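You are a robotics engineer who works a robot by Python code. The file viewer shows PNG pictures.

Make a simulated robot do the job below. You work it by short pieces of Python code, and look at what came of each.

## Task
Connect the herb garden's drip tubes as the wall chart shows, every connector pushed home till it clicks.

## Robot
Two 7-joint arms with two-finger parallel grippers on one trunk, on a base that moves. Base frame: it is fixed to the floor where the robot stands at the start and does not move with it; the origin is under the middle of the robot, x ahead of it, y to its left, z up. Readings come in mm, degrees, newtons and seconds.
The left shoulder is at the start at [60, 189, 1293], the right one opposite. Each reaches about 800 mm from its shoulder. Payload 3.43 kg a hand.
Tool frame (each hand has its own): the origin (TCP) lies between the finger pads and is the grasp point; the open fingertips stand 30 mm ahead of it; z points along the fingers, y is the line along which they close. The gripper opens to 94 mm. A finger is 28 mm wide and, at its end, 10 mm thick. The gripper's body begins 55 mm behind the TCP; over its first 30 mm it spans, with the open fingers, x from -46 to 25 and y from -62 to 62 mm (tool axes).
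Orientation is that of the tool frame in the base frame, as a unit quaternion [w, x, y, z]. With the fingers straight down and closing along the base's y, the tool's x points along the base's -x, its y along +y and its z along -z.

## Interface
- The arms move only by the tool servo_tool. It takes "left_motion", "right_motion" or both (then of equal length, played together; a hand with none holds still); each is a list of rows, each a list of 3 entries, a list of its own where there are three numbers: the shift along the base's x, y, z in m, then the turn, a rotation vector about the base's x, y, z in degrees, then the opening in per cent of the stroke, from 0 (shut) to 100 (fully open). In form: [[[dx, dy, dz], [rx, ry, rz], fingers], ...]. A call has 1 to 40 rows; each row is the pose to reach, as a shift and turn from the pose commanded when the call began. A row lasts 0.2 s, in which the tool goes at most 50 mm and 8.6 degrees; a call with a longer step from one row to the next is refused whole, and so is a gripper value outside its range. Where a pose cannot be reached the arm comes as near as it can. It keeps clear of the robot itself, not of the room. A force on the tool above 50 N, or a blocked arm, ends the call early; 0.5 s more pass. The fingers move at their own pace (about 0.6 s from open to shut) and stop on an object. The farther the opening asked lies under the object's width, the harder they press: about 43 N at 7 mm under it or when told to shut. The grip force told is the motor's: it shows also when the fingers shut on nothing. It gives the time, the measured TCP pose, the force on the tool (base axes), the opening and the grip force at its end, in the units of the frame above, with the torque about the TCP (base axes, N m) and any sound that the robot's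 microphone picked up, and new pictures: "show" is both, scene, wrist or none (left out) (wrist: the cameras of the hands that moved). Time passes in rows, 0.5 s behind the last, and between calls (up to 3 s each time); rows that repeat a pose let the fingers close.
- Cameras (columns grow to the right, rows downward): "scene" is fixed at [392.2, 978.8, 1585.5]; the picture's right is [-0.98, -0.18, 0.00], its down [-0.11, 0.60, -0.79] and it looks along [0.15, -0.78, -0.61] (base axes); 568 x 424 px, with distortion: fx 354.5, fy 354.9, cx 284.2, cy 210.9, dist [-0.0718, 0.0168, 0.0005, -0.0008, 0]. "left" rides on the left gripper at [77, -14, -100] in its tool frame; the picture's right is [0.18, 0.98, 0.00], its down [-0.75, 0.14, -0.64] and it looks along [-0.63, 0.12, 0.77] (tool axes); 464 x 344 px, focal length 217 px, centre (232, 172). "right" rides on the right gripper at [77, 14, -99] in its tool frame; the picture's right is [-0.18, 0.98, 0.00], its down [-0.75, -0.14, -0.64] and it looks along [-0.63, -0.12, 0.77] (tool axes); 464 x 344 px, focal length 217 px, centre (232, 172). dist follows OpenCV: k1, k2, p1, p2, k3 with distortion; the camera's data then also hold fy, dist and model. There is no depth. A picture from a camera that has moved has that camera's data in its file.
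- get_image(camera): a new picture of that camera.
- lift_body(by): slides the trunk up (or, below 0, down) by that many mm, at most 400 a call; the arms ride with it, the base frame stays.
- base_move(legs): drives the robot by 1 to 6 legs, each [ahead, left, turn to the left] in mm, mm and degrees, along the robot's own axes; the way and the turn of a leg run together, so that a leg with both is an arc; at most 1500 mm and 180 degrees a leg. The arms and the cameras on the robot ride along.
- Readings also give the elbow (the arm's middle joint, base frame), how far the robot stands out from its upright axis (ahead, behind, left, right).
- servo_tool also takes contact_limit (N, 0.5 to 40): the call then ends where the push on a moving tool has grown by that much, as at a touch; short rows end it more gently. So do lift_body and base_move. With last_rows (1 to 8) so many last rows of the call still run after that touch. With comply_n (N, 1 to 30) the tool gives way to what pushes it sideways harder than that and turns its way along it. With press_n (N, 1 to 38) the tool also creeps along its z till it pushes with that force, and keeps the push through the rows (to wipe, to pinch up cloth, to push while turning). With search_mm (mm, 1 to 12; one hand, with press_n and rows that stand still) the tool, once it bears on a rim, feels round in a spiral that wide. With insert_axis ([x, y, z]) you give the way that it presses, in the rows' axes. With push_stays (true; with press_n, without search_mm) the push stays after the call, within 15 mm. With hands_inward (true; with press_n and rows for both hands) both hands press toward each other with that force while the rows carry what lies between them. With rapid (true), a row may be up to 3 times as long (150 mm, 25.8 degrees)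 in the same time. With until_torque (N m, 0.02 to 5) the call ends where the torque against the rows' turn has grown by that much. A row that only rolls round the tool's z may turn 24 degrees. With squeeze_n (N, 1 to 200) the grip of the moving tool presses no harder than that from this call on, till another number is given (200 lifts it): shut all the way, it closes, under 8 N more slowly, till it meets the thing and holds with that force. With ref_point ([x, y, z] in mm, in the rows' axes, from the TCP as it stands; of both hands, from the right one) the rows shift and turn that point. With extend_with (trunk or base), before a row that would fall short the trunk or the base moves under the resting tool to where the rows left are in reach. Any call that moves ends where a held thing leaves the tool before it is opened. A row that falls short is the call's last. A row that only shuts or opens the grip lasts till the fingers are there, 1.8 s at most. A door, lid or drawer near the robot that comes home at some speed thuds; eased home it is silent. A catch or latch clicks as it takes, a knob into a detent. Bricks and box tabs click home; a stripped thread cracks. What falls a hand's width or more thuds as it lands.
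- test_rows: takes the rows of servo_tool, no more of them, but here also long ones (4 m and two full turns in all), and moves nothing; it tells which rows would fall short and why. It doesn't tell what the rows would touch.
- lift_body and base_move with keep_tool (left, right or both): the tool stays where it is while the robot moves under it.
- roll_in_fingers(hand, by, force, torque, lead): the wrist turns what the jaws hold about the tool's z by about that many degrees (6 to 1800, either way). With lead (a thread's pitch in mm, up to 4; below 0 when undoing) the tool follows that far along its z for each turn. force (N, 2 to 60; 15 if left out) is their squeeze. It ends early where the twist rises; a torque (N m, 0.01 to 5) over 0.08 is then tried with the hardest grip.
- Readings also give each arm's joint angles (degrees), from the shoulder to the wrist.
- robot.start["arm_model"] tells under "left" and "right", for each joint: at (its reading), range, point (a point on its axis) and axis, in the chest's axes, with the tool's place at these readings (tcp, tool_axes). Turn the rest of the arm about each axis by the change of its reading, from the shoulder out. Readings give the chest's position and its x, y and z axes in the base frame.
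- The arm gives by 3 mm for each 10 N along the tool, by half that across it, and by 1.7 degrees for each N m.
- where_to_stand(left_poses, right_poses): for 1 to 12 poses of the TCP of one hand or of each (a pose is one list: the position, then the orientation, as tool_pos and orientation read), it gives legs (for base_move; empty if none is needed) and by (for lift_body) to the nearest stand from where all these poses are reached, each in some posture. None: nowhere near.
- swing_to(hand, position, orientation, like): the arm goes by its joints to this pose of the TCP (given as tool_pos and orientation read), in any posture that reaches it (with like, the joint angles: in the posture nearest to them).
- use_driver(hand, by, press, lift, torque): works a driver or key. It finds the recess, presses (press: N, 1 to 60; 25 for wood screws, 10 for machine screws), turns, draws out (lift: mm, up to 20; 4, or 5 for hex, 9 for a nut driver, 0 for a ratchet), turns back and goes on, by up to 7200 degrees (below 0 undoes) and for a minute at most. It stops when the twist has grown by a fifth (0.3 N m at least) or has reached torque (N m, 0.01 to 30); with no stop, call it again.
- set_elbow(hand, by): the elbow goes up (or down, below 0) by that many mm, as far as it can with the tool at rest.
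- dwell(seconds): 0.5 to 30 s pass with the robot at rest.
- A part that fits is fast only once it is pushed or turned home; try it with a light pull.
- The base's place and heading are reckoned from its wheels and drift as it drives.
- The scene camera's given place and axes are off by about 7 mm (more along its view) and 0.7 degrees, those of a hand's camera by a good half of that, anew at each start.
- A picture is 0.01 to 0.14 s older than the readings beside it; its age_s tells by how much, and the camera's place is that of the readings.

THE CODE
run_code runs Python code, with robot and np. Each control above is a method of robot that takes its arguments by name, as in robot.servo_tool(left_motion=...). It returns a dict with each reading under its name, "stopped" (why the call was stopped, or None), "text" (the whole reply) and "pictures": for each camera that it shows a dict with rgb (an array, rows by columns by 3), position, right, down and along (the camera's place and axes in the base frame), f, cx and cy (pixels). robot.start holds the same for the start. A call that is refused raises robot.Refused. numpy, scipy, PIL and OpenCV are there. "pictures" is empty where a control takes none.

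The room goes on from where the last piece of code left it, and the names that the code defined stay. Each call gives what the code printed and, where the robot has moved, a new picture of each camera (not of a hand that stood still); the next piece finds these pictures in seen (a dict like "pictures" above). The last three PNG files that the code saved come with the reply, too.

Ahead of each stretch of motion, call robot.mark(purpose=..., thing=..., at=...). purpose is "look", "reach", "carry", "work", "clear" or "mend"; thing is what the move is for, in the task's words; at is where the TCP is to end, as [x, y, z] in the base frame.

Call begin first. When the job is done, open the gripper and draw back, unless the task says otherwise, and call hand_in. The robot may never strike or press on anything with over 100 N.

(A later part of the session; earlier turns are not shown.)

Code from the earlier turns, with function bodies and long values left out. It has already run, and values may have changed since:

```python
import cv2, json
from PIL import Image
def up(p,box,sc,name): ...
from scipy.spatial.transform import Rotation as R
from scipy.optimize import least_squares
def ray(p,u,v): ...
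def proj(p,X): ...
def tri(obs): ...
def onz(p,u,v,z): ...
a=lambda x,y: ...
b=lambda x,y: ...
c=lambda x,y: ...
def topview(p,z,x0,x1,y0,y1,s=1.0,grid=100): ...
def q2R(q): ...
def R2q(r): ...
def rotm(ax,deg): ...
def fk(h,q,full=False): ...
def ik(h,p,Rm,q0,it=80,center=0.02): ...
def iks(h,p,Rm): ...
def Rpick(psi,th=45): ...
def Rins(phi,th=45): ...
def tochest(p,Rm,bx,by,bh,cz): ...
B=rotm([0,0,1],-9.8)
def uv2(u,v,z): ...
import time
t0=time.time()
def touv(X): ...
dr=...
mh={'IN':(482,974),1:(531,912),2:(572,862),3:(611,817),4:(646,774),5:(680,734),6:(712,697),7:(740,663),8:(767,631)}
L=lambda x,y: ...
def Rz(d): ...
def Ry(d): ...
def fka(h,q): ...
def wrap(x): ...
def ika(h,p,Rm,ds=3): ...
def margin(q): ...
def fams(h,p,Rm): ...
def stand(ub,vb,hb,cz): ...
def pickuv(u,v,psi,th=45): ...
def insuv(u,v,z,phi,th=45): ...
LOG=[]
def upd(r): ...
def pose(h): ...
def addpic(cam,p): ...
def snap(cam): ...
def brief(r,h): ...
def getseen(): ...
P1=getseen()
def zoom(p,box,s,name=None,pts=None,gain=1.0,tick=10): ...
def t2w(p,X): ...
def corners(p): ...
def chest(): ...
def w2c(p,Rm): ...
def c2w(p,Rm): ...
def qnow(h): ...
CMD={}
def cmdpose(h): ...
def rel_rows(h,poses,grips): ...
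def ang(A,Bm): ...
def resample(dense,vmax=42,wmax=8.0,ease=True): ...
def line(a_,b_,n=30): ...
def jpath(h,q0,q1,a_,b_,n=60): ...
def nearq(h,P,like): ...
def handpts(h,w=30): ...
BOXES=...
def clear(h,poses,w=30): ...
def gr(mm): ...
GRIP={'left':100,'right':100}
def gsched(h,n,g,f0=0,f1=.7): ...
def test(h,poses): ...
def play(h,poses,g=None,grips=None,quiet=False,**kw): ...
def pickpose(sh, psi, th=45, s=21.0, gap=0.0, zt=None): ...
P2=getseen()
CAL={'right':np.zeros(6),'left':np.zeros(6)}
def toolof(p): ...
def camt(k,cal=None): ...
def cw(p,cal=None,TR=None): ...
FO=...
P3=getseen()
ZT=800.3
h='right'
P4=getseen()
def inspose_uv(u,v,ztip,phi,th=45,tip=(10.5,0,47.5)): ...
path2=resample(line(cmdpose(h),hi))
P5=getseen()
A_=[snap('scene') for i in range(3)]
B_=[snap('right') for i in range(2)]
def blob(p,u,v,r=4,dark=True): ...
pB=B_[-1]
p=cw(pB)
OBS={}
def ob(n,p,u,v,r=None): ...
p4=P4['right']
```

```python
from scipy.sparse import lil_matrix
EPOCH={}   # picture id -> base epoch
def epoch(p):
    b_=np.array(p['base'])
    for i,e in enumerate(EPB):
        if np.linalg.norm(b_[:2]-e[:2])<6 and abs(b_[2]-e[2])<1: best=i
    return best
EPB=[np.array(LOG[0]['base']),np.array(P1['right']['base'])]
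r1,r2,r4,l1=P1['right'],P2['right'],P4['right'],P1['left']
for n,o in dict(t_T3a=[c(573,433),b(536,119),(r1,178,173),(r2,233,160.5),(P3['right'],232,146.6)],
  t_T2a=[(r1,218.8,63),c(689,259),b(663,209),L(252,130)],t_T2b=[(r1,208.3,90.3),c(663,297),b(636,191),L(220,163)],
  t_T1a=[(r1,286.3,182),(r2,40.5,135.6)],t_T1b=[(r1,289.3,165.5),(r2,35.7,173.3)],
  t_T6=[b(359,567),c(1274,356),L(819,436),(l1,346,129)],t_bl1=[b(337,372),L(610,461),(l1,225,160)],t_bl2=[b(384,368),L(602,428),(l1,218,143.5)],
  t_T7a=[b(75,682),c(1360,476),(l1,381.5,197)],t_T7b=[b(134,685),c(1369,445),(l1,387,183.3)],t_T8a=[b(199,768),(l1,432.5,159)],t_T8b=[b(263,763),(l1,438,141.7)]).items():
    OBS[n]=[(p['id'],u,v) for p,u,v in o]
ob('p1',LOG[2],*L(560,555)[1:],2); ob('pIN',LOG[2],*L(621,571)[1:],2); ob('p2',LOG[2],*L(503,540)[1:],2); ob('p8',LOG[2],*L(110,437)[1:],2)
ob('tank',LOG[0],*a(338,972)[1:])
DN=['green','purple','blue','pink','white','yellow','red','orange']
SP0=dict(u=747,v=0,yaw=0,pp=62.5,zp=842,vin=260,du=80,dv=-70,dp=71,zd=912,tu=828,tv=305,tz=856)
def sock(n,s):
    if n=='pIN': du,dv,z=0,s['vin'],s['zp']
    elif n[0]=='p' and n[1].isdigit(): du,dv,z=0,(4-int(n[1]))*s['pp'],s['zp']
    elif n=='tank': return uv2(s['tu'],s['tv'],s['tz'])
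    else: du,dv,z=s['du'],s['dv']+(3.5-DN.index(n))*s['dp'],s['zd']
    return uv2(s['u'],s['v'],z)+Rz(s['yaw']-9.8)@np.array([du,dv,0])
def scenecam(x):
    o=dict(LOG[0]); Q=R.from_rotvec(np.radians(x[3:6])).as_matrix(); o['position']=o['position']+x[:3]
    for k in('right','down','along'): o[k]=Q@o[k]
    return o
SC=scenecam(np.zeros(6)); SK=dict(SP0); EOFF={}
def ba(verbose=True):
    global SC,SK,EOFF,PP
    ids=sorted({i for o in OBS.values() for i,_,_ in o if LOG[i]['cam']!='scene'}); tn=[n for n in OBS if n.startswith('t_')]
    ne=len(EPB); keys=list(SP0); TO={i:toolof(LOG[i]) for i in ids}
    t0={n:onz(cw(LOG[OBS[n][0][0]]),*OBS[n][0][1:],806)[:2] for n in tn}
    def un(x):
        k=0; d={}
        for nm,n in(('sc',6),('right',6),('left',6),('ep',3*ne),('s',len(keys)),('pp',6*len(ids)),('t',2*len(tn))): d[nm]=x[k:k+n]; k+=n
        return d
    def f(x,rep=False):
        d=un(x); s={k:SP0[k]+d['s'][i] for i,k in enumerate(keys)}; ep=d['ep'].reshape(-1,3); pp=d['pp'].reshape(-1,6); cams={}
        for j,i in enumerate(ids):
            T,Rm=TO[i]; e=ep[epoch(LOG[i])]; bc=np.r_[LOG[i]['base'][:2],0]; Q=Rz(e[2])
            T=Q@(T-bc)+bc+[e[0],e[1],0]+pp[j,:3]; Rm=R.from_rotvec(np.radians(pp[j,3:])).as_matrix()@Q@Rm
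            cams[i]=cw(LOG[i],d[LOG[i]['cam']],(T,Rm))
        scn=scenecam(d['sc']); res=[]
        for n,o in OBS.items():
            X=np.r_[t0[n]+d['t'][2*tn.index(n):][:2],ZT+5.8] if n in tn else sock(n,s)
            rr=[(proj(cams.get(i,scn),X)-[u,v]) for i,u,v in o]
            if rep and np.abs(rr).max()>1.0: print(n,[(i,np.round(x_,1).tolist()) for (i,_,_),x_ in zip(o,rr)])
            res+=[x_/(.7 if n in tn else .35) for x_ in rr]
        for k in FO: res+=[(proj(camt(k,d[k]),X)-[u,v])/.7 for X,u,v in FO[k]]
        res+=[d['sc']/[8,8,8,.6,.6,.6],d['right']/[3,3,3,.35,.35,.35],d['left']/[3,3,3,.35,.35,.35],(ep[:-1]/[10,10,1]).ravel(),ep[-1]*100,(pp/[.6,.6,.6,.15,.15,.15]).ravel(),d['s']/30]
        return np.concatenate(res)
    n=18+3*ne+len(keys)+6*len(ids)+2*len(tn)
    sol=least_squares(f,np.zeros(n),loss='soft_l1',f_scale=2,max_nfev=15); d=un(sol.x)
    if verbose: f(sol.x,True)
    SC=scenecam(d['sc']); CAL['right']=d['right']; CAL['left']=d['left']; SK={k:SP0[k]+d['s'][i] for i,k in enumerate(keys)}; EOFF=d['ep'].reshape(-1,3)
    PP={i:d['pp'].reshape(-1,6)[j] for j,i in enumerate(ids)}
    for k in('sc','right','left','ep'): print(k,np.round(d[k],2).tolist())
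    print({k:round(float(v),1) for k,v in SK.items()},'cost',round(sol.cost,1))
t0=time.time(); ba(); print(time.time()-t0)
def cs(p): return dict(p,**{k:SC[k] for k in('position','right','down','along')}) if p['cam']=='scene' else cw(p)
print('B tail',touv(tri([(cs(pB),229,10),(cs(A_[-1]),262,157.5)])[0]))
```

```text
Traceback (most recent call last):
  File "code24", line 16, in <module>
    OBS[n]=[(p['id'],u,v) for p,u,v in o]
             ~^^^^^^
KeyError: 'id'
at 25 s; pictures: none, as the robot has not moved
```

```python
sc,rc,lc=LOG[0],LOG[1],LOG[2]
for n,o in dict(t_T3a=[c(573,433),b(536,119),(r1,178,173),(r2,233,160.5),(P3['right'],232,146.6)],
  t_T2a=[(r1,218.8,63),c(689,259),b(663,209),L(252,130)],t_T2b=[(r1,208.3,90.3),c(663,297),b(636,191),L(220,163)],
  t_T1a=[(r1,286.3,182),(r2,40.5,135.6)],t_T1b=[(r1,289.3,165.5),(r2,35.7,173.3)],
  t_T6=[b(359,567),c(1274,356),L(819,436),(l1,346,129)],t_bl1=[b(337,372),L(610,461),(l1,225,160)],t_bl2=[b(384,368),L(602,428),(l1,218,143.5)],
  t_T7a=[b(75,682),c(1360,476),(l1,381.5,197)],t_T7b=[b(134,685),c(1369,445),(l1,387,183.3)],t_T8a=[b(199,768),(l1,432.5,159)],t_T8b=[b(263,763),(l1,438,141.7)]).items():
    OBS[n]=[(p['id'],u,v) for p,u,v in o]
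ob('p1',LOG[2],*L(560,555)[1:],2); ob('pIN',LOG[2],*L(621,571)[1:],2); ob('p2',LOG[2],*L(503,540)[1:],2); ob('p8',LOG[2],*L(110,437)[1:],2)
ob('tank',LOG[0],*a(338,972)[1:])
DN=['green','purple','blue','pink','white','yellow','red','orange']
SP0=dict(u=747,v=0,yaw=0,pp=62.5,zp=842,vin=260,du=80,dv=-70,dp=71,zd=912,tu=828,tv=305,tz=856)
def sock(n,s=None):
    s=SK if s is None else s
    if n=='pIN': du,dv,z=0,s['vin'],s['zp']
    elif n[0]=='p' and n[1].isdigit(): du,dv,z=0,(4-int(n[1]))*s['pp'],s['zp']
    elif n=='tank': return uv2(s['tu'],s['tv'],s['tz'])
    else: du,dv,z=s['du'],s['dv']+(3.5-DN.index(n))*s['dp'],s['zd']
    return uv2(s['u'],s['v'],z)+Rz(s['yaw']-9.8)@np.array([du,dv,0])
def scenecam(x):
    o=dict(LOG[0]); Q=R.from_rotvec(np.radians(x[3:6])).as_matrix(); o['position']=o['position']+x[:3]
    for k in('right','down','along'): o[k]=Q@o[k]
    return o
SC=scenecam(np.zeros(6)); SK=dict(SP0); EOFF={}
EPSTART=[0,3]
def epoch(p): return int(np.searchsorted(EPSTART,p['id'],side='right')-1)
def ba(verbose=True):
    global SC,SK,EOFF,PP
    ids=sorted({i for o in OBS.values() for i,_,_ in o if LOG[i]['cam']!='scene'}); tn=[n for n in OBS if n.startswith('t_')]
    ne=len(EPSTART); keys=list(SP0); TO={i:toolof(LOG[i]) for i in ids}
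    t0={n:onz(cw(LOG[OBS[n][0][0]]),*OBS[n][0][1:],806)[:2] for n in tn}
    def un(x):
        k=0; d={}
        for nm,n in(('sc',6),('right',6),('left',6),('ep',3*ne),('s',len(keys)),('pp',6*len(ids)),('t',2*len(tn))): d[nm]=x[k:k+n]; k+=n
        return d
    def f(x,rep=False):
        d=un(x); s={k:SP0[k]+d['s'][i] for i,k in enumerate(keys)}; ep=d['ep'].reshape(-1,3); pp=d['pp'].reshape(-1,6); cams={}
        for j,i in enumerate(ids):
            T,Rm=TO[i]; e=ep[epoch(LOG[i])]; bc=np.r_[LOG[i]['base'][:2],0]; Q=Rz(e[2])
            T=Q@(T-bc)+bc+[e[0],e[1],0]+pp[j,:3]; Rm=R.from_rotvec(np.radians(pp[j,3:])).as_matrix()@Q@Rm
            cams[i]=cw(LOG[i],d[LOG[i]['cam']],(T,Rm))
        scn=scenecam(d['sc']); res=[]
        for n,o in OBS.items():
            X=np.r_[t0[n]+d['t'][2*tn.index(n):][:2],ZT+5.8] if n in tn else sock(n,s)
            rr=[(proj(cams.get(i,scn),X)-[u,v]) for i,u,v in o]
            if rep and np.abs(rr).max()>1.0: print(n,[(i,np.round(x_,1).tolist()) for (i,_,_),x_ in zip(o,rr)])
            res+=[x_/(.7 if n in tn else .35) for x_ in rr]
        for k in FO: res+=[(proj(camt(k,d[k]),X)-[u,v])/.7 for X,u,v in FO[k]]
        res+=[d['sc']/[8,8,8,.6,.6,.6],d['right']/[3,3,3,.35,.35,.35],d['left']/[3,3,3,.35,.35,.35],(ep[:-1]/[10,10,1]).ravel(),ep[-1]*100,(pp/[.6,.6,.6,.15,.15,.15]).ravel(),d['s']/30]
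        return np.concatenate(res)
    n=18+3*ne+len(keys)+6*len(ids)+2*len(tn)
    sol=least_squares(f,np.zeros(n),max_nfev=8); d=un(sol.x)
    if verbose: f(sol.x,True)
    SC=scenecam(d['sc']); CAL['right']=d['right']; CAL['left']=d['left']; SK={k:SP0[k]+d['s'][i] for i,k in enumerate(keys)}; EOFF=d['ep'].reshape(-1,3)
    PP={i:d['pp'].reshape(-1,6)[j] for j,i in enumerate(ids)}
    for k in('sc','right','left','ep'): print(k,np.round(d[k],2).tolist())
    print({k:round(float(v),1) for k,v in SK.items()},'cost',round(sol.cost,1))
t0=time.time(); ba(); print(time.time()-t0); print(PP)
def cs(p): return dict(p,**{k:SC[k] for k in('position','right','down','along')}) if p['cam']=='scene' else cw(p)
print('B tail',touv(tri([(cs(pB),229,10),(cs(A_[-1]),262,157.5)])[0]))
```

```text
t_T3a [(1, [-0.1, 1.3]), (0, [-0.7, 0.4]), (5, [-0.1, -0.1]), (10, [0.6, 0.2]), (13, [-0.4, 0.1])]
sc [-1.58, -7.15, -3.94, -0.36, -0.16, -0.14]
right [0.52, 3.73, -0.02, 0.19, 0.08, 0.37]
left [-0.11, 2.28, 4.55, 0.2, -0.35, 0.12]
ep [1.27, -0.81, 0.05, 0.0, 0.0, 0.0]
{'u': 741.0, 'v': 0.6, 'yaw': -0.4, 'pp': 61.7, 'zp': 848.8, 'vin': 255.3, 'du': 75.2, 'dv': -58.0, 'dp': 70.5, 'zd': 927.5, 'tu': 823.6, 'tv': 298.3, 'tz': 859.1} cost 31.6
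6.013603925704956
{1: array([ 0. , -0. ,  0.1,  0.1, -0.1, -0. ]), 2: array([-0. ,  0. ,  0.2,  0. , -0.1,  0. ]), 5: array([ 0.3, -0.2,  0. , -0.1, -0.1, -0.1]), 6: array([-0. , -0.2, -0. , -0.1,  0. , -0. ]), 10: array([-0.2, -0.1,  0.4,  0.1, -0. , -0. ]), 13: array([ 0. ,  0.4,  0. ,  0. , -0. ,  0. ]), 17: array([ 0.1, -0.1,  0.3,  0. , -0.1,  0. ]), 28: array([-0.1,  0.3, -0.5,  0. ,  0.1,  0. ])}
B tail [ 764.9 -187.   863.6]
at 25 s; pictures: none, as the robot has not moved
```

```python
BOXES.update(manifold=([723,-272,780],[759,282,850]),planter=([796,-345,780],[950,225,902]),drip=([802,-320,780],[831,205,928]),tank=([845,230,780],[950,370,1050]),tankout=([809,282,780],[850,315,861]),board=([700,-370,780],[960,380,811]))
def segd(a0,a1,b0,b1):
    t=np.linspace(0,1,12)[:,None]; A=a0+(a1-a0)*t; Bq=b0+(b1-b0)*t
    return np.linalg.norm(A[:,None]-Bq[None],axis=2).min()
def caps(h,P,q=None):
    p,Rm=P; sg=1 if h=='right' else -1; T=lambda *x:p+Rm@np.array(x,float)
    C=[(T(0,-15,15),T(0,-20,-45),20),(T(0,15,15),T(0,20,-45),20),(T(-10,-40,-75),T(-10,40,-75),40),(T(-5,0,-90),T(0,0,-205),52),(T(88,sg*14,-104),T(60,sg*14,-130),30)]
    if q is None:
        Q=ika(h,*w2c(*P),ds=4); q=Q[np.argmax(margin(Q[:, :]))] if len(Q) else None
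    if q is not None:
        sh,p1,el,w=fka(h,q)[2]; c0,Cm=chest(); C.append((c0+Cm@el,T(0,0,-205),48))
    return C
def armclear(PL,PR,ql=None,qr=None):
    return min(segd(a0,a1,b0,b1)-ra-rb for a0,a1,ra in caps('left',PL,ql) for b0,b1,rb in caps('right',PR,qr))
def stretch(path,start,n):
    full=[start]+list(path); out=[]
    for x in np.linspace(0,len(path),n+1)[1:]:
        i=min(int(x),len(path)-1); f=x-i; a_,b_=full[i],full[i+1]
        out.append((a_[0]+(b_[0]-a_[0])*f,R.from_rotvec(f*R.from_matrix(b_[1]@a_[1].T).as_rotvec()).as_matrix()@a_[1]))
    return out
def sync(pl,pr):
    n=max(len(pl),len(pr)); return stretch(pl,cmdpose('left'),n),stretch(pr,cmdpose('right'),n)
def test2(pl,pr):
    print('arms',[int(armclear(a_,b_)) for a_,b_ in list(zip(pl,pr))[::-3][::-1]],'L',clear('left',pl),'R',clear('right',pr))
    print(robot.test_rows(left_motion=rel_rows('left',pl,[GRIP['left']]*len(pl)),right_motion=rel_rows('right',pr,[GRIP['right']]*len(pr)))['text'])
def play2(pl,pr,gl=None,gr_=None,**kw):
    G={'left':gsched('left',len(pl),gl),'right':gsched('right',len(pr),gr_)}
    r=upd(robot.servo_tool(left_motion=rel_rows('left',pl,G['left']),right_motion=rel_rows('right',pr,G['right']),**kw))
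    for h,ps in (('left',pl),('right',pr)):
        GRIP[h]=G[h][-1]; p,Rm=pose(h); e=p-ps[-1][0]
        CMD[h]=ps[-1] if (r['stopped'] is None and np.linalg.norm(e)<5) else None
        print(h,end=' '); brief(r,h); print('    err',e,round(ang(Rm,ps[-1][1]),2))
    return r
def an2t(a_,n_,th=45):
    t=np.radians(th); return np.array([a_*np.sin(t)-n_*np.cos(t),0,a_*np.cos(t)+n_*np.sin(t)])
def airpose(sh,phi,th=45,back=0,n_=14,a_=33.5):
    # grasp pose for a hanging connector whose shoulder is at sh (base frame); phi in bench terms
    Rm=Rins(phi-9.8,th); return np.asarray(sh,float)-Rm@an2t(a_,n_+back,th),Rm
RA=inspose_uv(645,-175,1104,-20)
Bsh=uv2(730,-185,913)
LG=airpose(Bsh,-45); LP=airpose(Bsh,-45,back=60)
print(fams('left',*w2c(*LG)),fams('left',*w2c(*LP)),fams('right',*w2c(*RA)))
print('clear at grasp',armclear(LG,RA))
pl,pr=sync(resample(line(cmdpose('left'),LP)),resample(line(cmdpose('right'),RA),vmax=12))
print(len(pl)); test2(pl,pr)
```

```text
[([-37, 51, 15, 56, 21, 15, -26], 39), ([-37, 51, 15, 56, -159, -15, 154], 5)] [([-36, 32, 32, 66, 49, 8, -55], 46), ([-36, 39, 16, 78, -111, -6, 104], 42)] [([-2, -11, 20, 106, -36, 27, 50], 7), ([-2, -11, 20, 106, 144, -27, -130], 7)]
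clear at grasp 20.21237666202157
11
arms [140, 58, 41, 38] L {'manifold': (68, 10)} R {}
every row is in reach
at 25 s; pictures: scene
```

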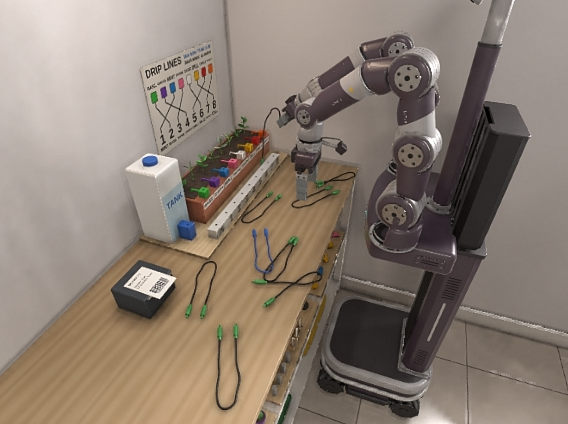

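```python
for phr,phl,th in [(0,-50,45),(10,-50,45),(10,-50,52),(0,-60,50)]:
    RA=inspose_uv(655,-195,1104,phr); Bsh=uv2(655+86*np.cos(np.radians(phr+5)),-195+86*np.sin(np.radians(phr+5)),913)
    LG=airpose(Bsh,phl,th); LP=airpose(Bsh,phl,th,back=60)
    print(phr,phl,th,touv(Bsh),int(armclear(LG,RA)),int(armclear(LP,RA)),fams('left',*w2c(*LG)),fams('right',*w2c(*RA)))
```

```text
0 -50 45 [ 740.7 -187.5  913. ] 44 78 [([-35, 54, 13, 51, 30, 21, -39], 34), ([-35, 54, 13, 51, -150, -21, 141], 14)] [([13, -9, 19, 105, 25, 23, -32], 9), ([13, -9, 19, 105, -155, -23, 148], 8)]
10 -50 45 [ 738.1 -172.7  913. ] 58 89 [([-34, 52, 12, 57, 37, 19, -47], 36), ([-34, 52, 12, 57, -143, -19, 133], 20)] [([18, -6, 17, 104, 42, 30, -58], 11), ([18, -6, 17, 104, -138, -30, 122], 11)]
10 -50 52 [ 738.1 -172.7  913. ] 73 97 [([-34, 45, 27, 52, 68, 14, -78], 41), ([-34, 45, 27, 52, -112, -14, 102], 50)] [([18, -6, 17, 104, 42, 30, -58], 11), ([18, -6, 17, 104, -138, -30, 122], 11)]
0 -60 50 [ 740.7 -187.5  913. ] 69 94 [([-32, 59, 4, 58, 61, 24, -77], 30), ([-32, 52, 21, 45, -125, -26, 109], 39)] [([13, -9, 19, 105, 25, 23, -32], 9), ([13, -9, 19, 105, -155, -23, 148], 8)]
at 25 s; pictures: none, as the robot has not moved
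```

```python
RA=inspose_uv(655,-195,1104,3); Bsh=uv2(740,-183,913)
LP=airpose(Bsh,-55,47,back=60); LG=airpose(Bsh,-55,47)
pl,pr=sync(resample(line(cmdpose('left'),LP),vmax=36),resample(line(cmdpose('right'),RA),vmax=12))
print(len(pl),armclear(LG,RA)); test2(pl,pr)
```

```text
13 60.47936039169099
arms [179, 124, 97, 93, 89] L {'manifold': (65, 12), 'planter': (69, 12), 'drip': (66, 12)} R {}
right hand would fall short: row 7, 8, 9, 10, 11, 12, 13 (row 7: joint 5 at its end (1 is at the shoulder); short by 7.0 mm and 2.0 degrees; another posture of the arm reaches the last pose; with extend_with the robot looks for a place from which the rows are in reach)
at 25 s; pictures: scene
```

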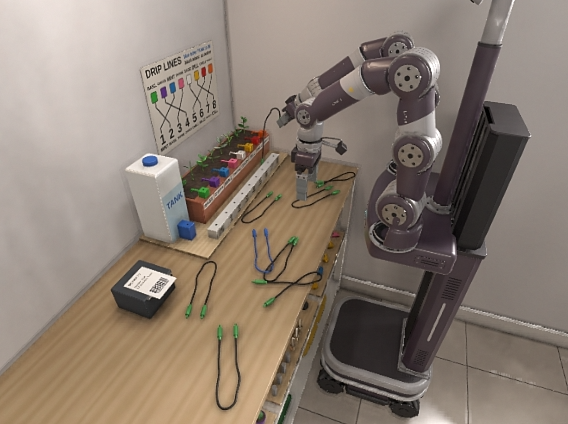

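```python
q1=nearq('right',RA,np.array([13,-9,19,105,25,23,-32])); print(q1)
D=jpath('right',qnow('right'),q1,cmdpose('right'),RA)
pl,pr=sync(resample(line(cmdpose('left'),LP),vmax=36),resample(D,vmax=12))
for p_,R_ in pr[::2]: print(touv(p_),np.round(touv(R_@[.707,0,.707]),2).tolist())
test2(pl,pr)
```

```text
[ 14.7  -4.6  11.2 109.4  32.4  23.7 -42.8]
[ 658.6 -162.1 1066. ] [0.02, -0.0, -1.0]
[ 669.9 -165.4 1086.7] [0.1, 0.0, -1.0]
[ 678.2 -166.9 1109. ] [0.16, 0.02, -0.99]
[ 679.6 -167.4 1132.5] [0.2, 0.04, -0.98]
[ 663.4 -173.3 1146.8] [0.15, 0.05, -0.99]
[ 643.1 -185.6 1146.8] [0.06, 0.03, -1.0]
[ 628.9 -196.4 1145. ] [-0.0, 0.0, -1.0]
arms [179, 120, 82, 101, 89] L {'manifold': (65, 12), 'planter': (69, 12), 'drip': (66, 12)} R {}
every row is in reach
at 25 s; pictures: scene
```

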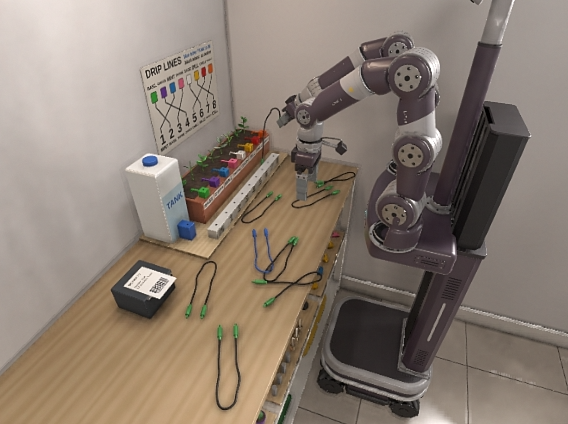

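```python
robot.mark(purpose='reach',thing='first black tube, hanging connector for port 7',at=[float(x) for x in LG[0]])
r=play2(pl,pr,gl=gr(50))
```

```text
left t 28.4 stop None | pos [666.8, -238.8, 947.4] uv [ 697.7 -121.8  947.4] F [-0.6, 0.2, 0.5] w 49.9 grip 0.1 q [-30.9, 34.0, 32.8, 61.0, 66.8, 18.8, -82.7]
    left joints allow a turn about the tool's z of: [120.0, -270.0] / right joints allow a turn about the tool's z of: [210.0, -130.0]
    err [0.3 0.5 0.9] 0.12
right t 28.4 stop None | pos [585.9, -298.6, 1144.4] uv [ 628.2 -194.5 1144.4] F [0.0, 0.0, -0.1] w 10.4 grip 43.1 q [14.7, 7.2, -12.2, 122.2, 33.8, 23.2, -44.1]
    left joints allow a turn about the tool's z of: [120.0, -270.0] / right joints allow a turn about the tool's z of: [210.0, -130.0]
    err [-0.4  1.9 -0.6] 0.69
at 28 s; pictures: scene, right, left
```

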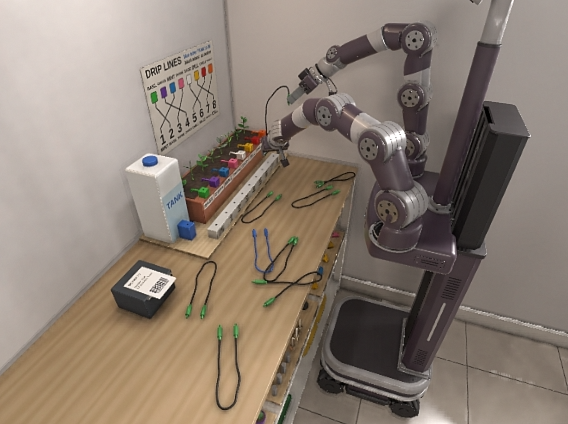

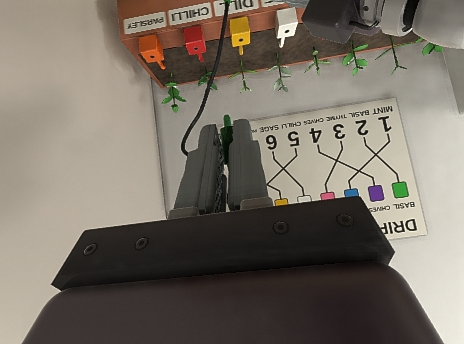

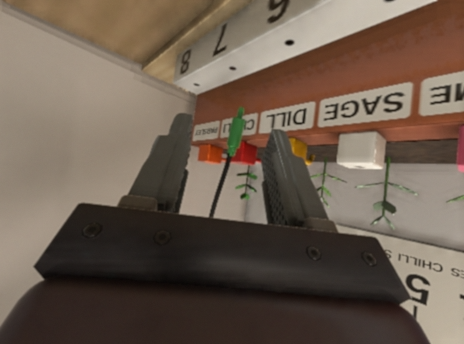

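```python
P6=getseen()
l_=[snap('left') for i in range(3)]; r_=snap('right'); s_=snap('scene')
Image.fromarray(np.hstack([zoom(p,(215,95,260,175),8) for p in [P6['left']]+l_])).save('a.png')
zoom(r_,(130,0,330,130),7,'b.png')
Image.fromarray(np.hstack([zoom(s_,(245,70,325,180),7),zoom(l_[-1],(170,0,310,110),7)])).save('c.png')
```

```text
at 30 s; pictures: a.png, b.png, c.png
```

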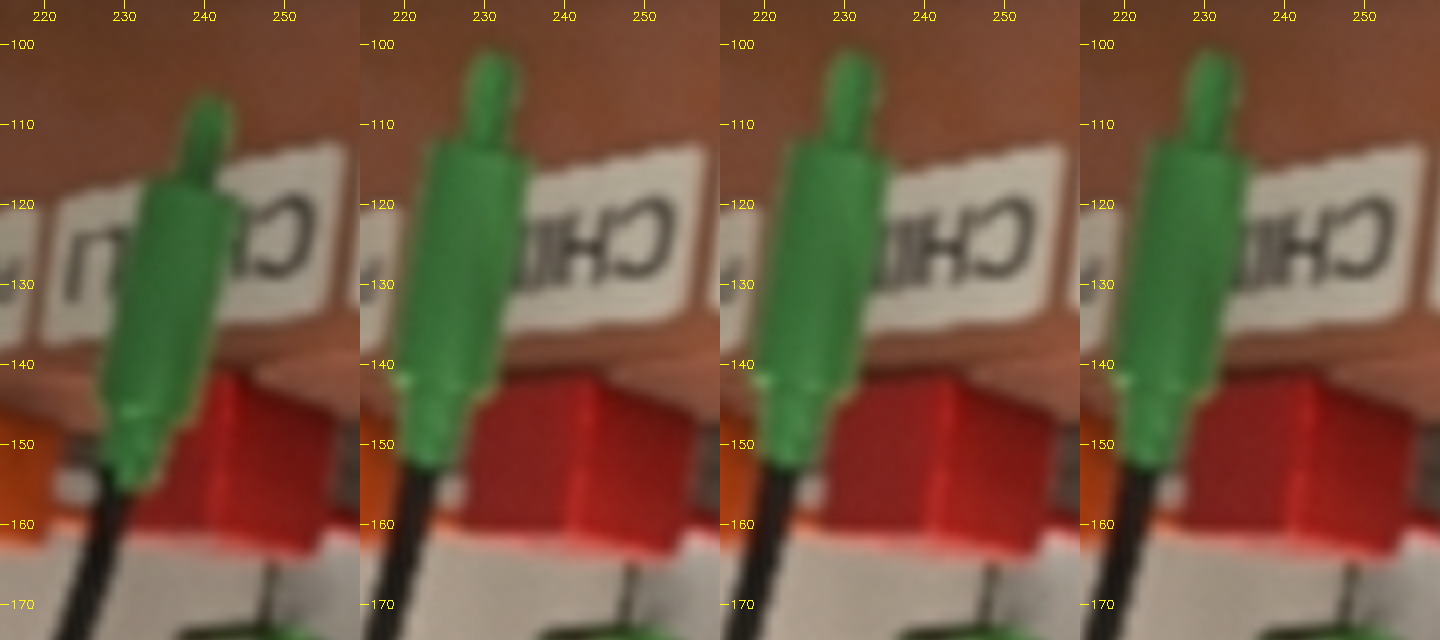

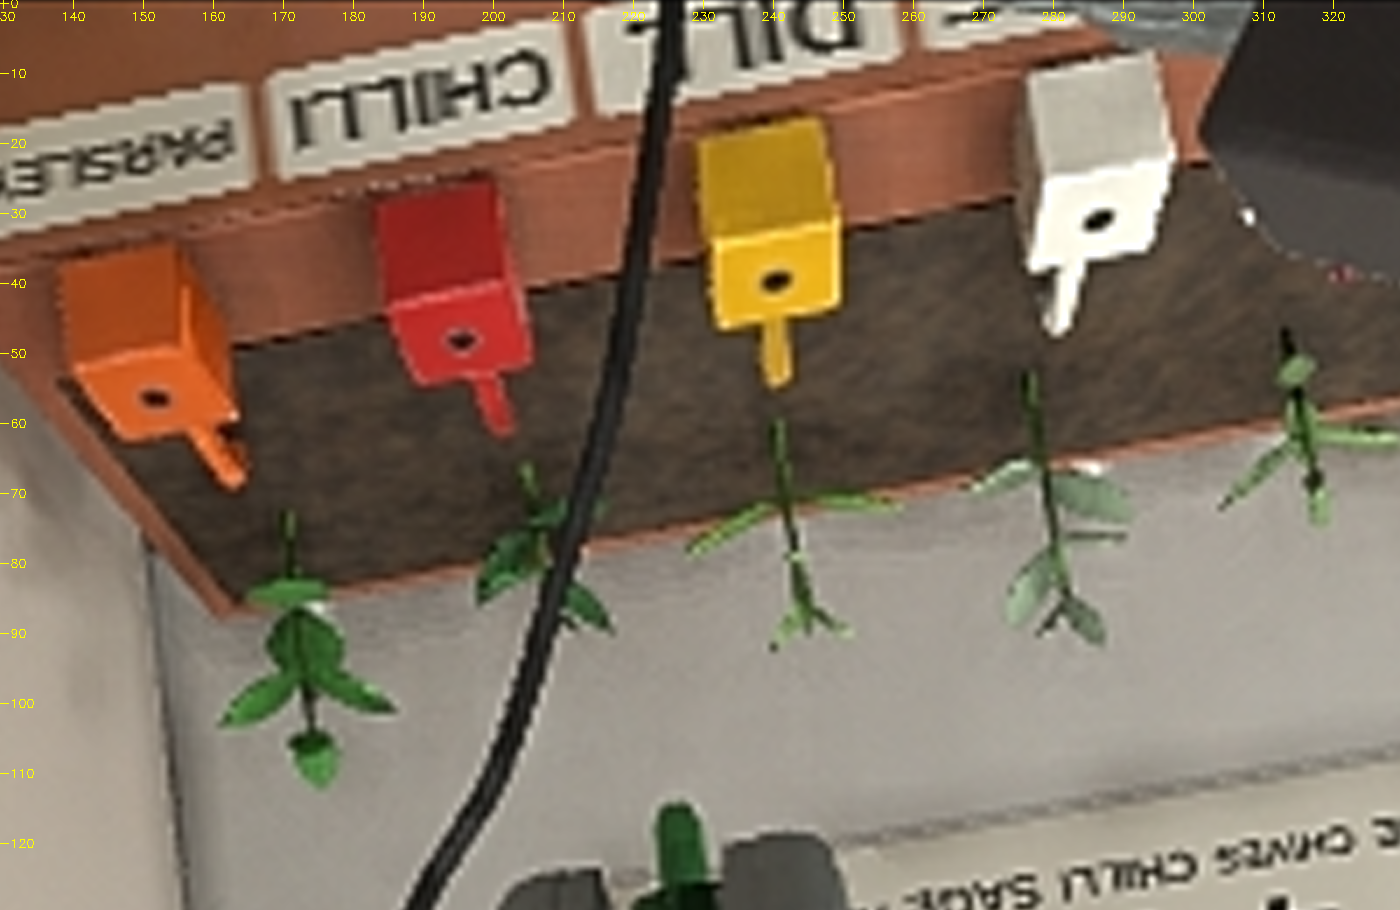

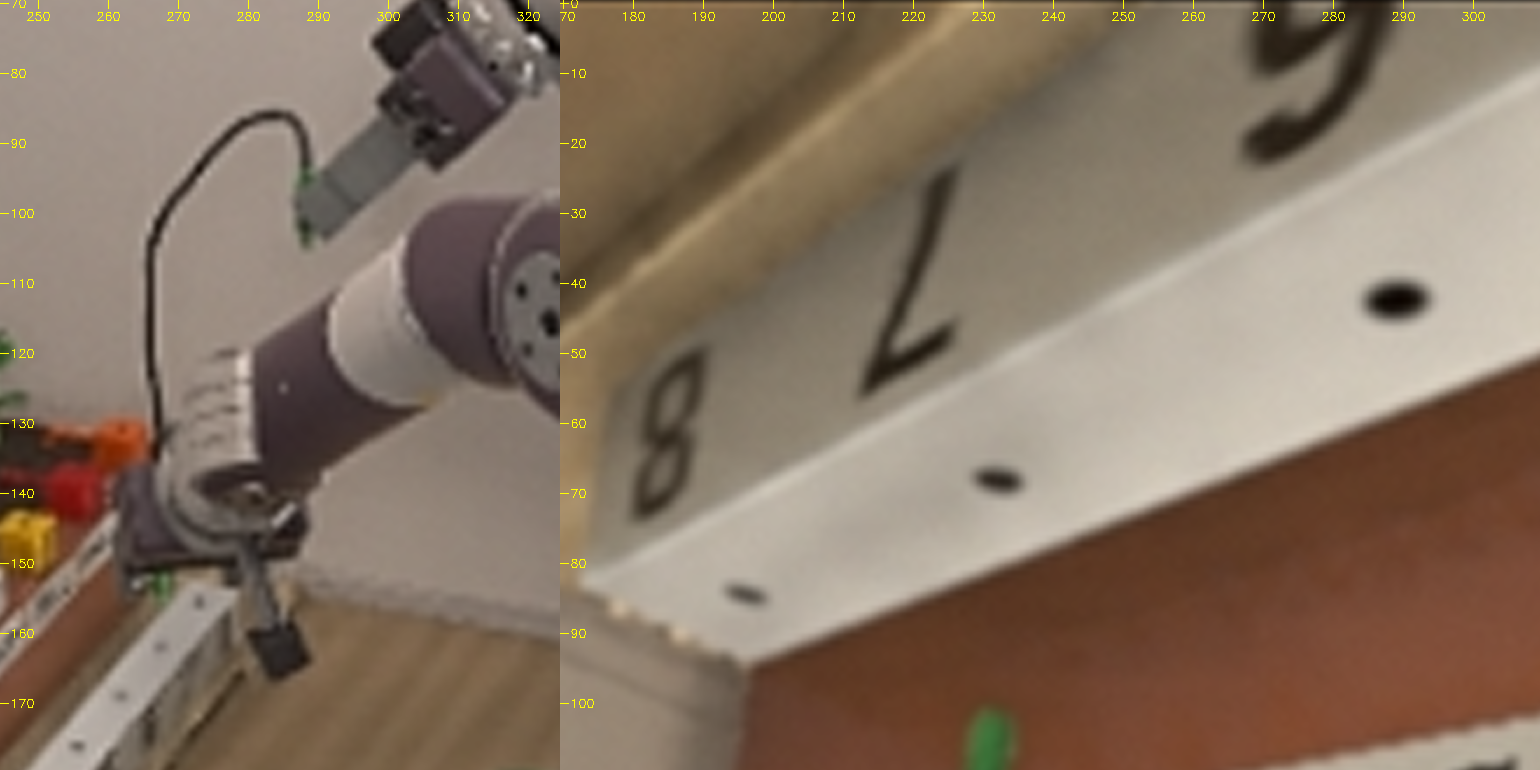

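```python
from scipy.ndimage import map_coordinates, gaussian_filter
DIM=dict(rb=5.9,lb=26.0,rt=2.55,lt=10.0,rr=3.7,rr2=3.2,lr=8.3)
def unit(v): v=np.asarray(v,float); return v/np.linalg.norm(v)
def silpts(cam,sh,ax,D=None):
    D=DIM if D is None else D
    # returns 3D silhouette points and outward 3D offsets
    P=[];N=[];K=[]
    def frame(c_):
        v=cam['position']-c_; vp=v-ax*(v@ax); d=np.linalg.norm(vp); e1=vp/d; return e1,np.cross(ax,e1),d,v@ax
    def side(t,r,k):
        c_=sh+ax*t; e1,e2,d,_=frame(c_); cs_=r/d; sn=np.sqrt(1-cs_**2)
        for s in(1,-1): n=e1*cs_+s*sn*e2; P.append(c_+r*n); N.append(n); K.append(k)
    for t in np.linspace(-D['lb']+3,-3,8): side(t,D['rb'],'body')
    for t in (3.5,5,6.5): side(t,D['rt'],'tip')
    c_=sh+ax*(D['lt']-D['rt']); v=unit(cam['position']-c_); f1=unit(ax-v*(v@ax)); f2=np.cross(v,f1)
    for t in (-35,-12,12,35): n=f1*np.cos(np.radians(t))+f2*np.sin(np.radians(t)); P.append(c_+D['rt']*n); N.append(n); K.append('end')
    for t,sg,ys,k in ((0,1,(.62,.75),'sh'),(-D['lb'],-1,(.78,),'rear')):
        c_=sh+ax*t; e1,e2,d,va=frame(c_); near=-1 if va*sg>0 else 1
        for y in ys:
            for s in(1,-1): P.append(c_+D['rb']*(near*np.sqrt(1-y*y)*e1+s*y*e2)); N.append(ax*sg); K.append(k)
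    c_=sh-ax*(D['lb']+D['lr']); e1,e2,d,va=frame(c_)
    for y in(-.4,0,.4): P.append(c_+D['rr2']*(np.sqrt(1-y*y)*e1*(1 if va>0 else .6)+y*e2)); N.append(-ax); K.append('tail')
    return np.array(P),np.array(N),K
def fingermask(cam,w):
    m=np.zeros((344*2,464*2),np.uint8)
    for s in(1,-1):
        for (z0,z1,y0,y1) in ((10,30.3,0,10),(-55,10,-1.2,17)):
            V=np.array([[x,s*(w/2+y),z] for x in(-14,14.2) for y in(y0,y1) for z in(z0,z1)])
            cv2.fillConvexPoly(m,cv2.convexHull(np.round(proj(cam,V)*2).astype(np.int32)),1)
    return m
def fitconn(p,sh,ax,grip=False,axsig=None,blue=False,show=None,skip=(),rng=(5,3,2,2),occl=True):
    # sh, ax in the tool frame of the picture's hand
    cam=camt(p['cam']); img=p['rgb'].astype(float); sh0=np.array(sh,float); ax0=unit(ax)
    e1=unit(np.cross([0,1,0],ax0)) if abs(ax0[1])<.9 else unit(np.cross([1,0,0],ax0)); e2=np.cross(ax0,e1)
    def un(x): return sh0+x[:3],unit(ax0+e1*np.radians(x[3])+e2*np.radians(x[4]))
    x=np.zeros(5); FM=fingermask(cam,p['w'])
    chroma=(lambda c_:(c_[...,2]-c_[...,0])/(c_.sum(-1)+30)) if blue else (lambda c_:(c_[...,1]-(c_[...,0]*.7+c_[...,2]*.3))/(c_.sum(-1)+30))
    for rg in rng:
        s_,a_=un(x); P,N,K=silpts(cam,s_,a_); uv=proj(cam,P); nn=proj(cam,P+N*.1)-uv; nn/=np.linalg.norm(nn,axis=1)[:,None]
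        ts=np.arange(-rg-2,rg+2.01,.25); E=[];idx=[]
        for i in range(len(P)):
            if K[i] in skip or not(3<uv[i,0]<460 and 3<uv[i,1]<340): continue
            if occl:
                q_=uv[i]+nn[i]*(-.5 if K[i]!='body' else 1.2)
                if FM[int(q_[1]*2),int(q_[0]*2)]: continue
            pts=uv[i]+ts[:,None]*nn[i]; c_=np.stack([map_coordinates(img[...,k],pts.T[::-1],order=1,mode='nearest') for k in range(3)],1)
            c_=gaussian_filter(c_,(2,0)); g=np.linalg.norm(np.gradient(c_,axis=0),axis=1); ch=chroma(c_)
            dch=np.zeros(len(ts)); dch[7:-7]=ch[:-14]-ch[14:]
            sc_=g*np.clip(dch/.08,0,1)*(np.abs(ts)<=rg); j=np.argmax(sc_)
            if sc_[j]<.8: continue
            while 1<j<len(ts)-2 and max(g[j+1],g[j-1])>g[j]: j+=1 if g[j+1]>g[j-1] else -1
            den=g[j-1]-2*g[j]+g[j+1]; t=ts[j]+(.25*.5*(g[j-1]-g[j+1])/den if den<0 else 0)
            E.append(uv[i]+t*nn[i]); idx.append(i)
        E=np.array(E); nI=nn[idx]
        def f(x):
            s_,a_=un(x); r_=((proj(cam,silpts(cam,s_,a_)[0][idx])-E)*nI).sum(1)/.3
            pr=[x[0]/30,x[1]/30,x[2]/30,x[3]/(axsig or 8),x[4]/(axsig or 8)]
            if grip: pr+=[s_[1]/.4,a_[1]/.012]
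            return np.r_[r_,pr]
        sol=least_squares(f,x,loss='soft_l1',diff_step=None,x_scale=1); x=sol.x
    s_,a_=un(x)
    if show is not None:
        c_=proj(cam,s_-a_*12); im=zoom(p,(c_[0]-28,c_[1]-42,c_[0]+28,c_[1]+42),9,pts=proj(cam,silpts(cam,s_,a_)[0][idx]),gain=1.4); show.append(im)
    rr=sol.fun[:len(idx)]*.3; byk={k:round(float(np.mean([r for r,i in zip(rr,idx) if K[i]==k])),2) for k in set(K[i] for i in idx)}
    return s_,a_,(len(idx),round(float(rr.std()),2),byk)
def an(s_,a_,th=45):
    t=np.radians(th); return 'a %.1f n %.1f y %.1f th %.1f side %.1f'%(s_[0]*np.sin(t)+s_[2]*np.cos(t),-s_[0]*np.cos(t)+s_[2]*np.sin(t),s_[1],np.degrees(np.arctan2(a_[0],a_[2])),np.degrees(np.arcsin(a_[1])))
def guess(p,tip,tail):
    cam=camt(p['cam']); o,d1=ray(cam,*tip); _,d2=ray(cam,*tail); ax=an2t(1,0)
    t=np.linalg.lstsq(np.stack([d1,-d2],1),ax*44.3,rcond=None)[0]; X1,X2=o+d1*t[0],o+d2*t[1]; a_=unit(X1-X2); return X1-a_*10,a_
sh_=[]
for p,tip,tail,g in ((P2['right'],(230.3,136),(235.3,184),0),(P3['right'],(228,115.4),(235.8,176.4),0),(P4['right'],(225.7,113.7),(233.5,175.5),1),(l_[-1],(231.2,100.5),(222.3,152.6),0)):
    s_,a_,info=fitconn(p,*guess(p,tip,tail),grip=g,show=sh_); T,Rm=toolof(p)
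    print(an(s_,a_),'world',T+Rm@s_,np.round(Rm@a_,2).tolist(),info)
Image.fromarray(np.hstack(sh_)).save('a.png')
print(touv(tri([(cs(l_[-1]),231.2,100.5),(cs(s_ if False else LOG[-1]),267.3,155.3)])[0]),touv(T+Rm@(s_+10*a_)))
```

```text
a 26.4 n 70.8 y -3.7 th 45.7 side 1.4 world [ 564.9 -347.3  804.5] [0.98, -0.21, 0.01] (35, 0.42, {'rear': -0.84, 'tip': -0.19, 'tail': 0.19, 'end': -0.14, 'sh': 0.26, 'body': -0.01})
a 30.3 n 27.7 y 1.4 th 48.0 side 0.0 world [ 564.8 -348.4  804. ] [0.98, -0.21, 0.05] (35, 0.74, {'rear': 0.19, 'tip': 0.21, 'tail': 0.03, 'end': 0.03, 'sh': 0.32, 'body': -0.63})
a 33.3 n 32.2 y -0.7 th 50.8 side 0.0 world [ 566.3 -336.6  869. ] [0.97, -0.22, 0.09] (14, 0.14, {'rear': 0.12, 'tip': 0.04, 'end': 0.02, 'sh': 0.03, 'body': -0.21})
a 53.2 n 59.6 y 0.5 th 59.9 side 2.2 world [ 693.1 -294.8  896.5] [-0.06, 0.22, -0.97] (35, 0.7, {'rear': 0.28, 'tip': 0.11, 'tail': 0.16, 'end': -0.03, 'sh': 0.1, 'body': -0.47})
[ 738.1 -179.3  882.9] [ 732.2 -170.5  886.8]
at 30 s; pictures: none, as the robot has not moved
```

View /workdir/runs/start0/a.png

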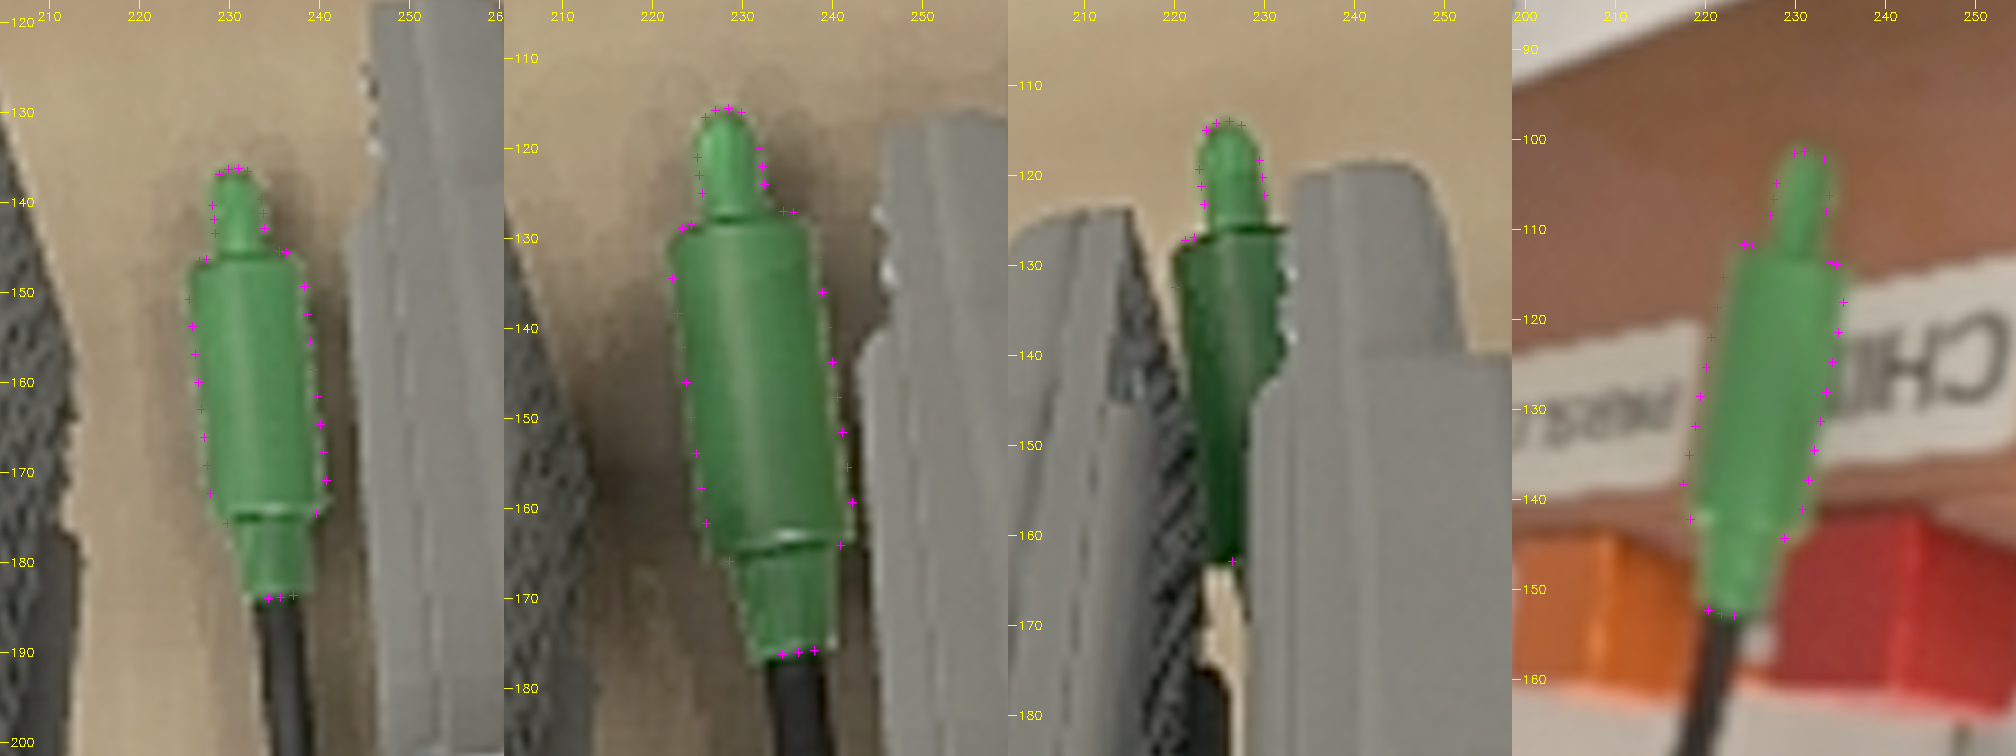

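```python
DIM.update(rb=5.85,lb=25.6,lt=9.9,lr=8.2,rt=2.52)
def ridge(p,u,v,r=5):
    g=p['rgb'].astype(float).sum(2)[int(v),int(u)-r:int(u)+r+1]; w=np.clip(g.min()+.35*(np.median(g)-g.min())+25-g,0,None)
    return float((w*np.arange(int(u)-r,int(u)+r+1)).sum()/w.sum()),float(int(v))
def curve3d(p1,pts1,p2,pts2):
    c1,c2=cs(p1),cs(p2); pts2=np.array(pts2); cf=np.polyfit(pts2[:,1],pts2[:,0],min(2,len(pts2)-1)); out=[]
    for u,v in pts1:
        o,d=ray(c1,u,v); t=np.arange(100,500,.25); X=o+t[:,None]*d; uv=proj(c2,X); e=np.abs(np.polyval(cf,uv[:,1])-uv[:,0])+.02*np.maximum(0,np.abs(uv[:,1]-pts2[:,1].mean())-60)
        j=np.argmin(e); out.append(X[j]); print((u,v),touv(X[j]),uv[j])
    return np.array(out)
pl_=l_[-1]
pts1=[ridge(pl_,u,v) for u,v in [(221,158),(219,170),(217,183),(214,198),(211,212)]]
pts2=[ridge(r_,u,v,4) for u,v in [(225,1),(224,10),(222.5,22),(221,32),(219,42),(217,54),(214,66)]]
print(pts1,pts2); X=curve3d(pl_,pts1,r_,pts2)
for n,uv in dict(orange=(151.5,56),red=(195,48),yellow=(240,39),white=(286,30.5)).items(): print(n,ob(n,r_,*uv,3),proj(cs(r_),sock(n)))
for n,uv,rr in (('p8',(195.5,84),4),('p7',(231.7,67.7),5),('p6',(288.5,42.2),6)): print(n,ob(n,pl_,*uv,rr),proj(cs(pl_),sock(n)))
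ba()
s_,a_,info=fitconn(pl_,*guess(pl_,(231.2,100.5),(222.3,152.6)),axsig=4); T,Rm=toolof(pl_); print(an(s_,a_),touv(T+Rm@s_),touv(T+Rm@(s_-33.8*a_)),info)
X=curve3d(pl_,pts1,r_,pts2)
```

```text
[(221.0864197530864, 158.0), (218.2051597051597, 170.0), (214.6844014510278, 183.0), (210.43725099601593, 198.0), (207.10413855150696, 212.0)] [(225.5897790055249, 1.0), (225.5984555984556, 10.0), (222.31878088962108, 22.0), (220.8542805100182, 32.0), (219.07062600321026, 42.0), (217.49514091350824, 54.0), (213.52627511591965, 66.0)]
(221.0864197530864, 158.0) [ 734.8 -177.5  935.3] [226.2  -1.1]
(218.2051597051597, 170.0) [ 735.9 -180.7  945.8] [224.9   8.4]
(214.6844014510278, 183.0) [ 736.7 -184.2  957.6] [223.4  18.7]
(210.43725099601593, 198.0) [ 737.7 -188.7  971.7] [221.3  31.1]
(207.10413855150696, 212.0) [ 740.1 -193.9  985.3] [218.8  44.1]
orange (151.73581710414902, 56.48687552921253) [151.6  55.4]
red (195.5407045589106, 48.330373001776195) [195.3  47.1]
yellow (240.44303583093412, 39.72798974185276) [240.2  38.6]
white (286.4980978950038, 31.014963225970074) [286.3  29.9]
p8 (196.18767594619956, 84.53847356897091) [196.7  84.2]
p7 (232.1667705250039, 68.14316871786883) [233.   67.7]
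p6 (289.0382289838112, 42.45816266822703) [290.4  41.5]
t_T3a [(1, [-0.1, 1.3]), (0, [-0.7, 0.4]), (5, [-0.1, -0.1]), (10, [0.6, 0.3]), (13, [-0.4, 0.1])]
sc [-2.0, -7.03, -3.9, -0.37, -0.2, -0.16]
right [0.5, 3.78, -0.2, 0.2, 0.12, 0.39]
left [0.08, 2.39, 4.35, 0.21, -0.36, 0.14]
ep [1.47, -0.93, 0.05, 0.0, 0.0, 0.0]
{'u': 740.9, 'v': 0.2, 'yaw': -0.4, 'pp': 61.7, 'zp': 849.2, 'vin': 255.4, 'du': 75.1, 'dv': -57.7, 'dp': 70.5, 'zd': 928.0, 'tu': 823.6, 'tv': 298.0, 'tz': 859.4} cost 33.5
a 52.2 n 57.0 y 0.4 th 58.6 side 2.3 [ 731.5 -170.4  897.4] [ 734.2 -176.8  930.5] (35, 0.68, {'rear': 0.23, 'tip': 0.11, 'tail': 0.17, 'end': -0.08, 'sh': 0.15, 'body': -0.42})
(221.0864197530864, 158.0) [ 734.8 -177.5  935.3] [226.2  -0.9]
(218.2051597051597, 170.0) [ 735.9 -180.6  945.9] [224.9   8.6]
(214.6844014510278, 183.0) [ 736.9 -184.4  957.7] [223.3  19.1]
(210.43725099601593, 198.0) [ 737.9 -188.8  971.8] [221.3  31.5]
(207.10413855150696, 212.0) [ 740.2 -194.   985.5] [218.8  44.5]
at 30 s; pictures: none, as the robot has not moved
```

```python
def graspfrom(shw,axw,ydir,th=46,a_=33.5,n_=14):
    y=unit(ydir-axw*(ydir@axw)); nw=np.cross(axw,y)   # tool: a x y = n
    at,nt=an2t(1,0,th),an2t(0,1,th); Rm=np.stack([axw,y,nw],1)@np.stack([at,[0,1,0],nt],1).T
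    return shw-Rm@an2t(a_,n_,th),Rm
print(np.cross(an2t(1,0),[0,1,0]),an2t(0,1))
def measured_to_cmd(h,p,P):
    # express a target found from picture p as a commanded pose (same relative move)
    T,Rm=toolof(p); c0=cmdpose(h); return c0[0]+(P[0]-T),P[1]@Rm.T@c0[1]
h='left'; T,Rm=toolof(pl_)
G=graspfrom(T+Rm@s_+B@[.5,-.7,0],Rm@a_,Rm[:,1],th=48); Gc=measured_to_cmd(h,pl_,G)
path=resample(line(cmdpose(h),Gc),vmax=16,wmax=4); print(len(path),armclear(Gc,cmdpose('right')),clear(h,path,50),test(h,path))
r=play(h,path,g=gr(36))
p=snap('left'); sh_=[]
T,Rm=toolof(p); s2,a2,info=fitconn(p,an2t(33.5,14,48),an2t(1,0,48),show=sh_,rng=(7,4,2,2)); print(an(s2,a2,48),info); Image.fromarray(sh_[0]).save('b.png')
```

```text
[-0.7  0.   0.7] [-0.7  0.   0.7]
5 44.344195232542376 {'manifold': (50, 4), 'planter': (27, 4), 'drip': (29, 4)} every row is in reach
t 32.2 stop None | pos [688.9, -287.0, 935.3] uv [ 727.7 -165.6  935.3] F [-0.4, 0.8, 0.0] w 35.6 grip 0.1 q [-34.8, 60.7, 2.2, 52.3, 20.6, 31.0, -36.0]
    left joints allow a turn about the tool's z of: [140.0, -200.0]
    err [0.8 0.3 3.4] 0.16
a 35.4 n 12.3 y -2.0 th 58.4 side -2.1 (35, 0.61, {'rear': 0.39, 'tip': -0.43, 'tail': -0.18, 'end': -0.41, 'sh': 0.05, 'body': 0.36})
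at 32 s; pictures: scene, left, b.png
```

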